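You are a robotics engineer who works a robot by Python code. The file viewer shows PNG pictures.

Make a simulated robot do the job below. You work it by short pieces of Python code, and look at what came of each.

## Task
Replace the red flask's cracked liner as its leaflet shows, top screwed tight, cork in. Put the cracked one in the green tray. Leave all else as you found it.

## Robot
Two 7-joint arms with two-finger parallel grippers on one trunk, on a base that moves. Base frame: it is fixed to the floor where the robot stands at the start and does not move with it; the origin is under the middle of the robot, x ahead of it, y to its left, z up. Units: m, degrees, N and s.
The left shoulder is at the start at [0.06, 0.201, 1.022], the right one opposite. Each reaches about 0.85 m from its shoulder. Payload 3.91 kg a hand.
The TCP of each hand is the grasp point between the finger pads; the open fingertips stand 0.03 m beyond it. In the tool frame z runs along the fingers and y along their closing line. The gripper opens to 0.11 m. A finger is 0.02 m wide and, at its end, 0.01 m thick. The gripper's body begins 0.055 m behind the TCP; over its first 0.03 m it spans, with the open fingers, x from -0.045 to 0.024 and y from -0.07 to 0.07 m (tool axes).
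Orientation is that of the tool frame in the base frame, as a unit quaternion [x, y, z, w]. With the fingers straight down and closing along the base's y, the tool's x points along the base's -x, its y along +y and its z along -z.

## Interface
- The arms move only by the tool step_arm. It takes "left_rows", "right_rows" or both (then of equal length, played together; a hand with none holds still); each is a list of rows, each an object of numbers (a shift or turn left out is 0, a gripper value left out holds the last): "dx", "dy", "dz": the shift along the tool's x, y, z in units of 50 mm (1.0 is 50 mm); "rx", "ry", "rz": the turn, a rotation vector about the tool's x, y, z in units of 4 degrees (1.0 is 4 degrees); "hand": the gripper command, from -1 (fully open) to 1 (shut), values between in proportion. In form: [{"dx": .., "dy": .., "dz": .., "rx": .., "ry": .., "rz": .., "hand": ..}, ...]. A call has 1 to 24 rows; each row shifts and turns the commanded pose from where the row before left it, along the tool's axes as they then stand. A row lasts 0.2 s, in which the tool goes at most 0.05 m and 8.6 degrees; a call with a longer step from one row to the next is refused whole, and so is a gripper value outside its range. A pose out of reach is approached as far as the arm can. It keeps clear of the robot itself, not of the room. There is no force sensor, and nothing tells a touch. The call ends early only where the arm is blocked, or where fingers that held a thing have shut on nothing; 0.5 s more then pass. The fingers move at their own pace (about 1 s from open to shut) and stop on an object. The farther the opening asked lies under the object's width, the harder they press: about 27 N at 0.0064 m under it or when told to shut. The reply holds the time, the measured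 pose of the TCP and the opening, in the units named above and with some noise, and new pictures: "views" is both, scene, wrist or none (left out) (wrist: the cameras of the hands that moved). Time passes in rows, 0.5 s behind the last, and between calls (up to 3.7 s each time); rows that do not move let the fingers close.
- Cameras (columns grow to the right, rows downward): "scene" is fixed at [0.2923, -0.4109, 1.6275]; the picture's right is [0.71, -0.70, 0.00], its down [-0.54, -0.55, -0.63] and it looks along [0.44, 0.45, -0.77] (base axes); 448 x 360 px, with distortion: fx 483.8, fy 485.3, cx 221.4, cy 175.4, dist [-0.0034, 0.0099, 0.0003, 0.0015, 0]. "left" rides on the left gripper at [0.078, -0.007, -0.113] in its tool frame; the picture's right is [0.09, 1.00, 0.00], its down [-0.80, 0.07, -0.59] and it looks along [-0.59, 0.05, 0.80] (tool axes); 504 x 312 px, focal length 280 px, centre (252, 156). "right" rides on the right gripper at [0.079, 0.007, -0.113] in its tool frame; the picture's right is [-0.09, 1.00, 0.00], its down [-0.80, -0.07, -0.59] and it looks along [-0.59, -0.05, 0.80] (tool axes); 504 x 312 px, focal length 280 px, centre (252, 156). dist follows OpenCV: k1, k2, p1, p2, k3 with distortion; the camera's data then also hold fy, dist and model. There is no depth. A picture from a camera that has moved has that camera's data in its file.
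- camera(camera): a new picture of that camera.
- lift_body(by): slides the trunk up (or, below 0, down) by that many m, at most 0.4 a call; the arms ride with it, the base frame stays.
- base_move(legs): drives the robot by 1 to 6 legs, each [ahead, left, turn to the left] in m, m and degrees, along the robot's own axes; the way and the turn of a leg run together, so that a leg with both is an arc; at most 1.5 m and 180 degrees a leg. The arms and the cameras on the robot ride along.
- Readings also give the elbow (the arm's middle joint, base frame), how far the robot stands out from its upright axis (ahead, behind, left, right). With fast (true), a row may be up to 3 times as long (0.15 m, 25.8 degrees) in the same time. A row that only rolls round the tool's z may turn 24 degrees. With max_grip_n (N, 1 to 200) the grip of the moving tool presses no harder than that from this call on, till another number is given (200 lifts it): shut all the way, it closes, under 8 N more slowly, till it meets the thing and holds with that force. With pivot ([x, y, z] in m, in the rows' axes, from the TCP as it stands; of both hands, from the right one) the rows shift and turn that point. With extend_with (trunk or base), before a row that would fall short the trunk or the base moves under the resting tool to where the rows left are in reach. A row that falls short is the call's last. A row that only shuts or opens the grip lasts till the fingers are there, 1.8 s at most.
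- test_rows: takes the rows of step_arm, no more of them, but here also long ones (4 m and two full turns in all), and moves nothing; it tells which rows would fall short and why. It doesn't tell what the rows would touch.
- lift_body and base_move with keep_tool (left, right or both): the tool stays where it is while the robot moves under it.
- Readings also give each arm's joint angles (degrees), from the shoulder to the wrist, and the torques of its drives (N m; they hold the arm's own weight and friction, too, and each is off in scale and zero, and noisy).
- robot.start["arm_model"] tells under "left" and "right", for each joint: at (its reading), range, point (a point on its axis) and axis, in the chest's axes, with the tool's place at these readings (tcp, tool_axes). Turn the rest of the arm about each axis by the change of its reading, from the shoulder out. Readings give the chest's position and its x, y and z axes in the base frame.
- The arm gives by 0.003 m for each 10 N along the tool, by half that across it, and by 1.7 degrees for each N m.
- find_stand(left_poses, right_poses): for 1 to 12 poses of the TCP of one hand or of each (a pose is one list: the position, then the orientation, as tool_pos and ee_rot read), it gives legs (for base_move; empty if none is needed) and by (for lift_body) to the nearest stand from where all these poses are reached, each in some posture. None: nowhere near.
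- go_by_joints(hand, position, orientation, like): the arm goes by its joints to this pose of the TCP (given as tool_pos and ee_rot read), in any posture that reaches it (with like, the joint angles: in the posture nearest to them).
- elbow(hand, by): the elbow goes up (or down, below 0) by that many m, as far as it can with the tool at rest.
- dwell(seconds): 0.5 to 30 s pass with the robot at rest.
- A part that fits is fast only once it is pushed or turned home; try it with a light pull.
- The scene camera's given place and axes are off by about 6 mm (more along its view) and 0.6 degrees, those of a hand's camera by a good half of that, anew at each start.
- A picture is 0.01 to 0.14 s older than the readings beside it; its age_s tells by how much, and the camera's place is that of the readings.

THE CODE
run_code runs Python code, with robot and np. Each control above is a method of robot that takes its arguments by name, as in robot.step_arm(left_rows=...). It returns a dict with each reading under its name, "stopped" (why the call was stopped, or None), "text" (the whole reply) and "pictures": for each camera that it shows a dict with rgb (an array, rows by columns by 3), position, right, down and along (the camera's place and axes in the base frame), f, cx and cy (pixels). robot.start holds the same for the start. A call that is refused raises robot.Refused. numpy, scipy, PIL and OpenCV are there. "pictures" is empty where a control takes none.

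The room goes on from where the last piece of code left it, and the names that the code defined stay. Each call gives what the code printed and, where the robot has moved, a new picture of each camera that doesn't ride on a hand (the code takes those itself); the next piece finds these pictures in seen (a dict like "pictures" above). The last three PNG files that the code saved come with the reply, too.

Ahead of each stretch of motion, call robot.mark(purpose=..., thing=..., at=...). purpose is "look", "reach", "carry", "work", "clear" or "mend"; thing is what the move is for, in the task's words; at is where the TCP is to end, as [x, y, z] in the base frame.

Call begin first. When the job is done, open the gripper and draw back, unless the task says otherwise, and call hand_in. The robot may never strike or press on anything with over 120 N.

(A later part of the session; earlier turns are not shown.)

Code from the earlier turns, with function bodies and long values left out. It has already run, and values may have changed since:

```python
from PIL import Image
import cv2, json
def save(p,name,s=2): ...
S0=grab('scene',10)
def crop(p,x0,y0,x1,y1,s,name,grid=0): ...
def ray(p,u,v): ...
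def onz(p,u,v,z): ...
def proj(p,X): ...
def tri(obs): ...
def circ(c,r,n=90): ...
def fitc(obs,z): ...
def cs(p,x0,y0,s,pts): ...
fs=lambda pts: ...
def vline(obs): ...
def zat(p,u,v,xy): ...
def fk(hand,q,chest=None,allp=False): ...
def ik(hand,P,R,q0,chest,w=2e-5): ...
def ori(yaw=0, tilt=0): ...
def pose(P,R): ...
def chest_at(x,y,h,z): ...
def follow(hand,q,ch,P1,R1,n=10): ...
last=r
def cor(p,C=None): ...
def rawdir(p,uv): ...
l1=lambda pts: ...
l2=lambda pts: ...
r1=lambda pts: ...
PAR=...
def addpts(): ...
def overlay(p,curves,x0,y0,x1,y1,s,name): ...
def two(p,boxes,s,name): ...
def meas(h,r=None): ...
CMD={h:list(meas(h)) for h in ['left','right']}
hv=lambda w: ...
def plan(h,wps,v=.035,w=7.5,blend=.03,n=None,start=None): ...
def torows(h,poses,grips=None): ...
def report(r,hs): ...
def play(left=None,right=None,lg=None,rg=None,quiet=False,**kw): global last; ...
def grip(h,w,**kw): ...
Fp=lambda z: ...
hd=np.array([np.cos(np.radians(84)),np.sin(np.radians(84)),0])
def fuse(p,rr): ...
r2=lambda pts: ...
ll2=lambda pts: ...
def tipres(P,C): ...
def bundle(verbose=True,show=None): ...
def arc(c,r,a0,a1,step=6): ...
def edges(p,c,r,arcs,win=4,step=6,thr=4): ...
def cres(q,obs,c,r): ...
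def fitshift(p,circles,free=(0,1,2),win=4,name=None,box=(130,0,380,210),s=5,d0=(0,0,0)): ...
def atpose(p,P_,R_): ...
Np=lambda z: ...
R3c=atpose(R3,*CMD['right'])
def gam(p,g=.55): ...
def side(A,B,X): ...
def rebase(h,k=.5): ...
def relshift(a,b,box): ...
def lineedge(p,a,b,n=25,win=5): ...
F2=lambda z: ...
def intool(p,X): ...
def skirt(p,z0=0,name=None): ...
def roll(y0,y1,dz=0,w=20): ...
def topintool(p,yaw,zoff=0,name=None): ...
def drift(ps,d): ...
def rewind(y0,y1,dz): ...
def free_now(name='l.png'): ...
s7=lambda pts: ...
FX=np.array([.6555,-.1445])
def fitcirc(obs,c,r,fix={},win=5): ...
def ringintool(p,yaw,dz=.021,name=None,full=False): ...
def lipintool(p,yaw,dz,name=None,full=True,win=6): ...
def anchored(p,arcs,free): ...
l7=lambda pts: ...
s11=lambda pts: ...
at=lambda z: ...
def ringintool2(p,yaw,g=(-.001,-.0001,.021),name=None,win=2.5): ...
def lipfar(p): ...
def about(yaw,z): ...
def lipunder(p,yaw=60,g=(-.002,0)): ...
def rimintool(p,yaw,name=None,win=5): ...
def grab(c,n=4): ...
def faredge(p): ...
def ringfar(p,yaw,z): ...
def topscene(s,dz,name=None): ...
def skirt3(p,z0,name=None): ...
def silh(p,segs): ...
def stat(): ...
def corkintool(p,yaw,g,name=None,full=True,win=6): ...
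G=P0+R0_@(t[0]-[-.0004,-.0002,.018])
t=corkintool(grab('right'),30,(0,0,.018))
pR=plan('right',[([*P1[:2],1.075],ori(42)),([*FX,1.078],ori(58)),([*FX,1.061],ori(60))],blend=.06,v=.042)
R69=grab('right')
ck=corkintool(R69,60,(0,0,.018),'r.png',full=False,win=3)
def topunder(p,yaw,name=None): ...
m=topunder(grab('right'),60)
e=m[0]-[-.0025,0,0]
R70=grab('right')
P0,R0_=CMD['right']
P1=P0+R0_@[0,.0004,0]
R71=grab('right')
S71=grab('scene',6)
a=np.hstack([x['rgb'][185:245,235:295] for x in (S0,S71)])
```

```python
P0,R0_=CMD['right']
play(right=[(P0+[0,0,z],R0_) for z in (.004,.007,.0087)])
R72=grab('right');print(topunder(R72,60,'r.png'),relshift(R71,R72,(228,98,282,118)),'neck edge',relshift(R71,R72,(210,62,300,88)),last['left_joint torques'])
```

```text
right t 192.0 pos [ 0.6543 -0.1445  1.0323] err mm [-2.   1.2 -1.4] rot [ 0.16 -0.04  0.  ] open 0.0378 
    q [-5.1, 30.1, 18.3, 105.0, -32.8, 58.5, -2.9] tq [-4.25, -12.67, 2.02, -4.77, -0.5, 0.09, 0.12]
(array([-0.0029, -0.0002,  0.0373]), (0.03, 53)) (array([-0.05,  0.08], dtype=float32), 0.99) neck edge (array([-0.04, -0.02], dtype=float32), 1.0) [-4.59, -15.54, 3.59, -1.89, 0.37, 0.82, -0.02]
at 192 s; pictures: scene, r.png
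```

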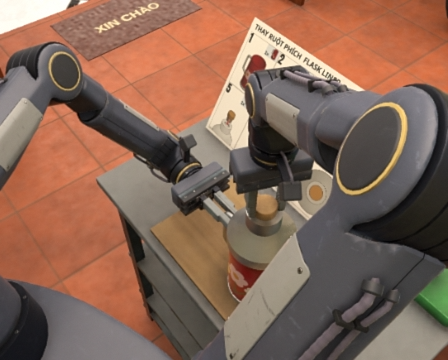

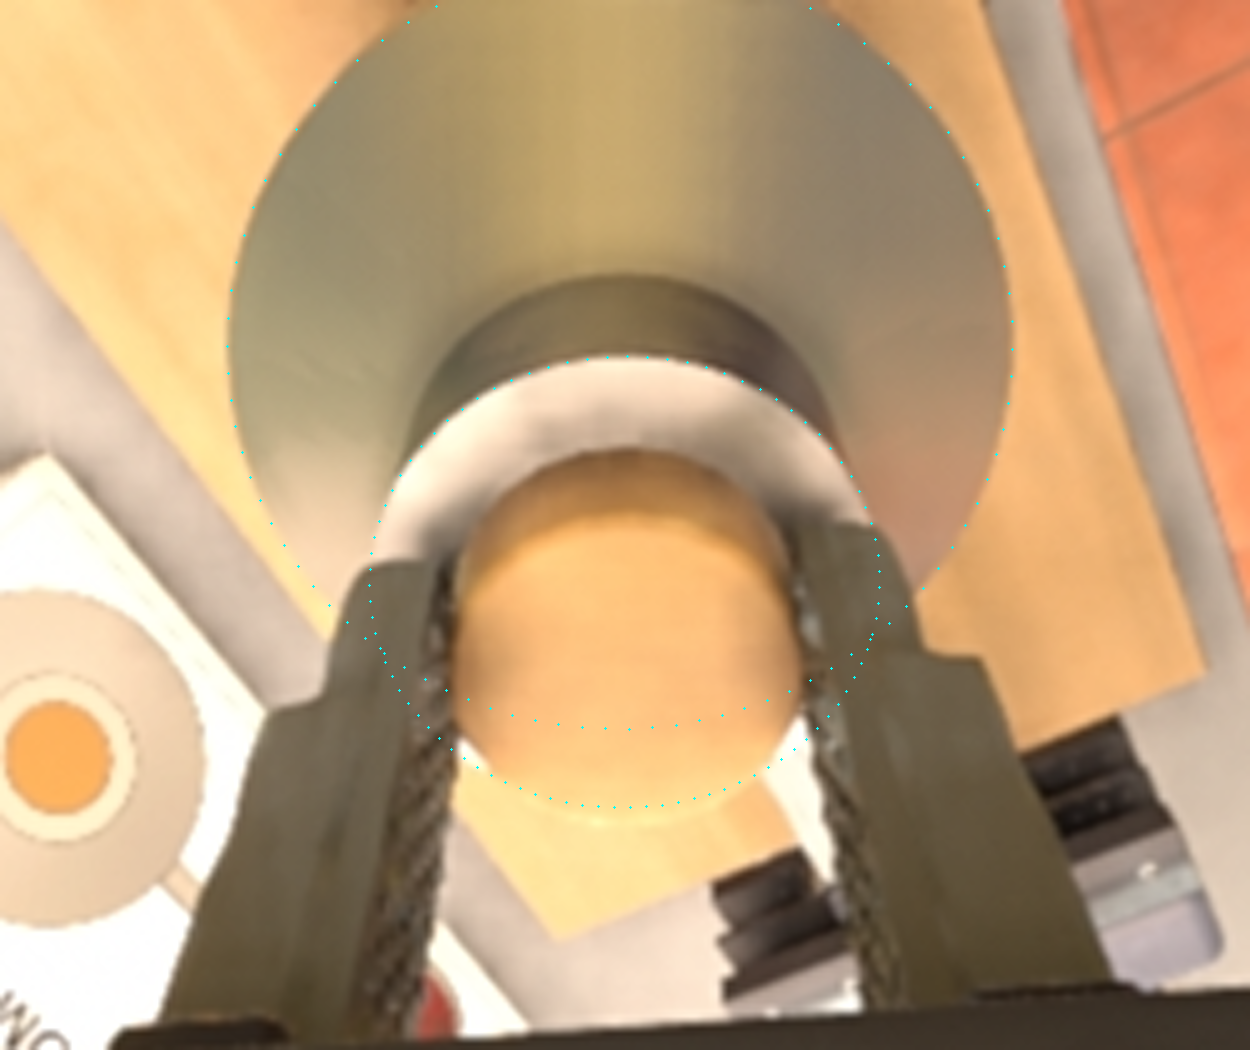

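```python
robot.mark(purpose='clear',thing="red flask",at=[.60,-.36,1.14])
P0,R0_=CMD['right']; pr=(P0-[0,0,.0015],R0_); pl=tuple(CMD['left'])
play(left=[pl,pl],right=[pr,pr],lg={1:.05},rg={1:.07})
pR=plan('right',[(pr[0]+[0,0,.075],None),([.60,-.36,1.14],ori(30))],blend=.04,v=.04)
pL=plan('left',[(pl[0]+hd*.07,None),(pl[0]+hd*.14+[-.02,0,.11],None)],blend=.03,n=len(pR))
print(robot.test_rows(left_rows=torows('left',pL),right_rows=torows('right',pR))['text'])
play(left=pL,right=pR,lg={4:.11},rg={3:.11})
S=grab('scene',8);Lf=grab('left');Rf=grab('right');save(S,'s.png',3);save(Lf,'l.png');save(Rf,'r.png')
```

```text
left t 193.0 pos [ 0.6649 -0.0485  0.8833] err mm [ 0.8 -0.5  2.3] rot [ 0.16 -0.18 -0.02] open 0.0499 
    q [10.5, 82.2, 6.2, 70.4, 50.5, 82.4, 33.6] tq [-5.75, -15.95, 4.37, -1.88, 0.62, 1.05, -0.01]
right t 193.0 pos [ 0.6538 -0.1446  1.0322] err mm [-2.5  1.1  0. ] rot [-0.24 -0.27  0.  ] open 0.0697 
    q [-5.5, 30.2, 18.1, 105.2, -33.3, 58.5, -2.4] tq [-4.89, -11.66, 2.96, -4.25, -0.07, 0.04, 0.14]
every row is in reach
left t 195.5 pos [0.6621 0.0916 0.9941] err mm [3.4 0.4 3.1] rot [0.3  0.16 0.21] open 0.11 
    q [18.2, 65.5, 4.0, 69.4, 46.5, 98.9, 43.6] tq [-5.03, -17.04, 3.77, -3.4, 0.75, 1.02, -0.06]
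right t 195.5 pos [ 0.5978 -0.3579  1.1411] err mm [-2.2  2.1  1.1] rot [-0.22 -0.06  0.02] open 0.1098 
    q [10.5, -6.9, 6.8, 113.6, -20.3, 72.8, -12.8] tq [-2.46, -5.2, 2.3, -5.6, -0.12, 0.11, 0.14]
at 195 s; pictures: scene, s.png, l.png, r.png
```

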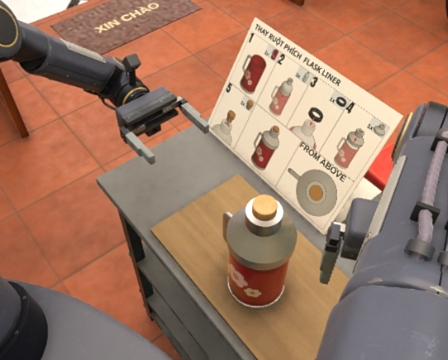

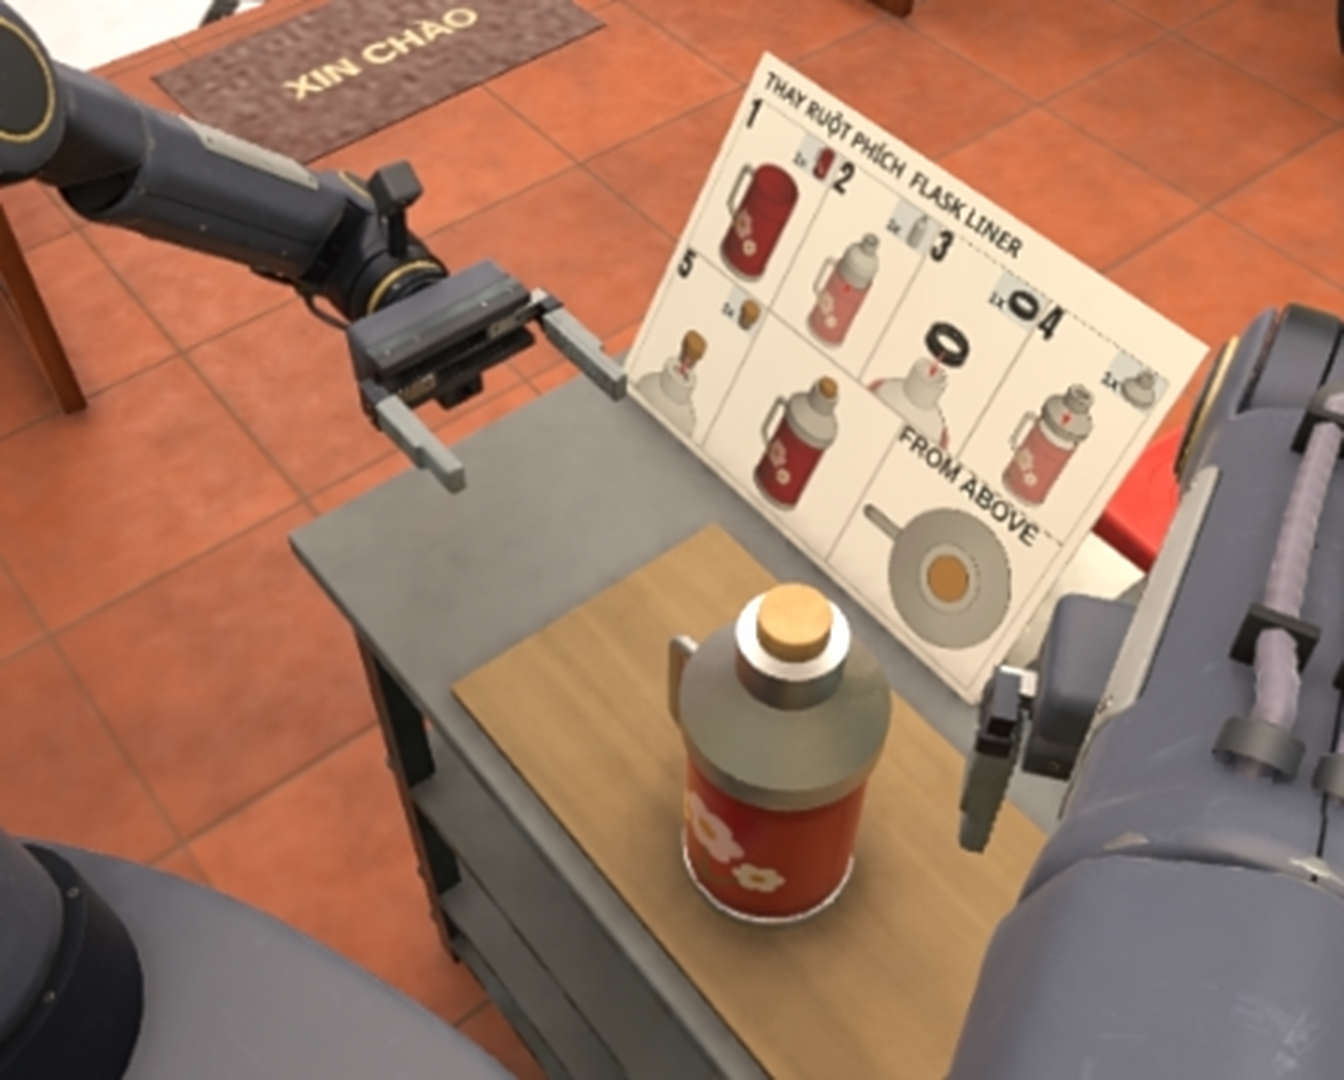

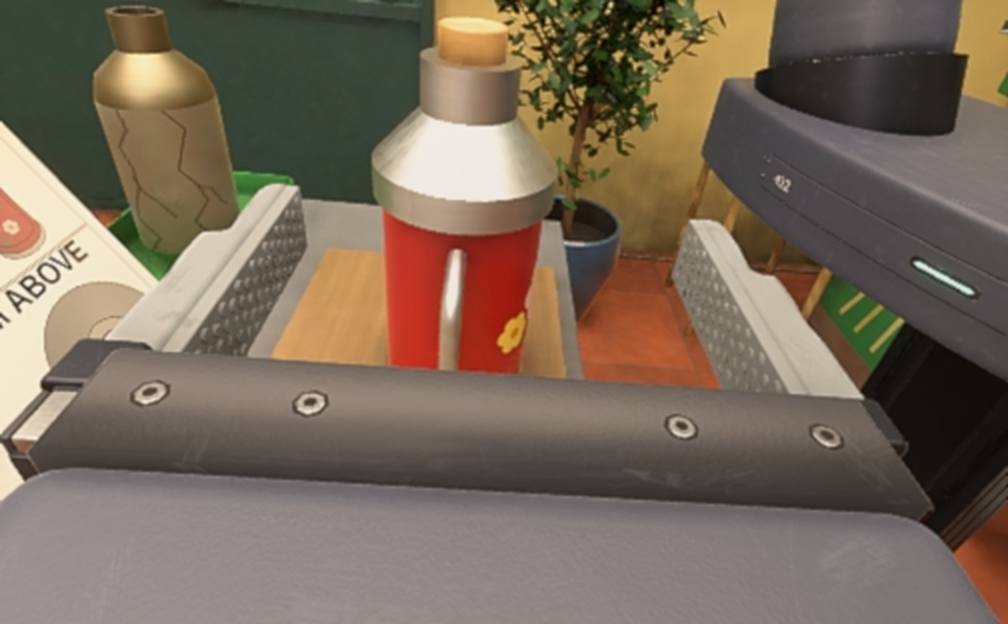

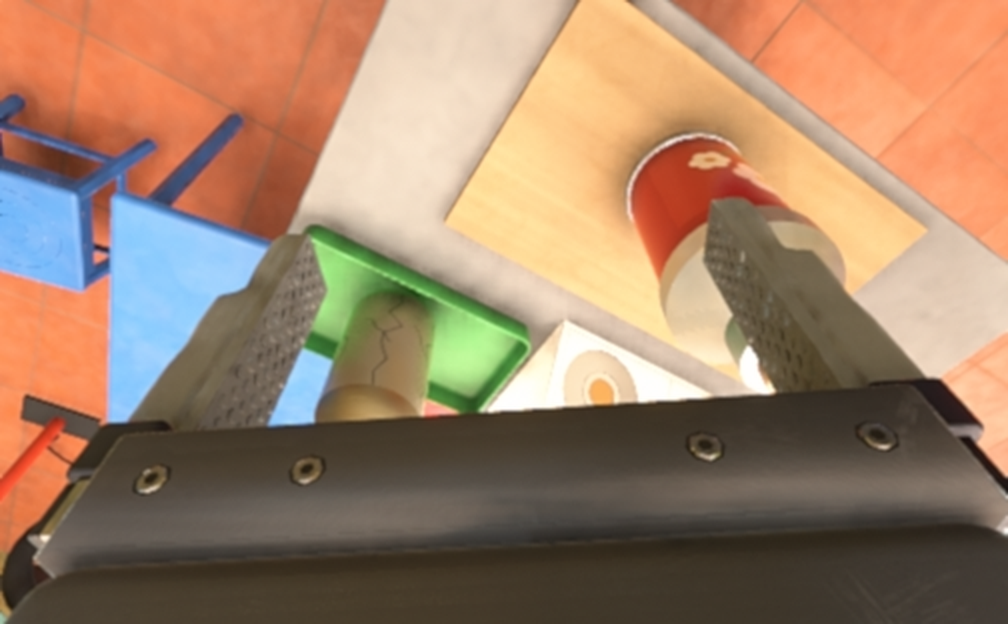

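Request:
hand_in()

```text
Handed in.
```

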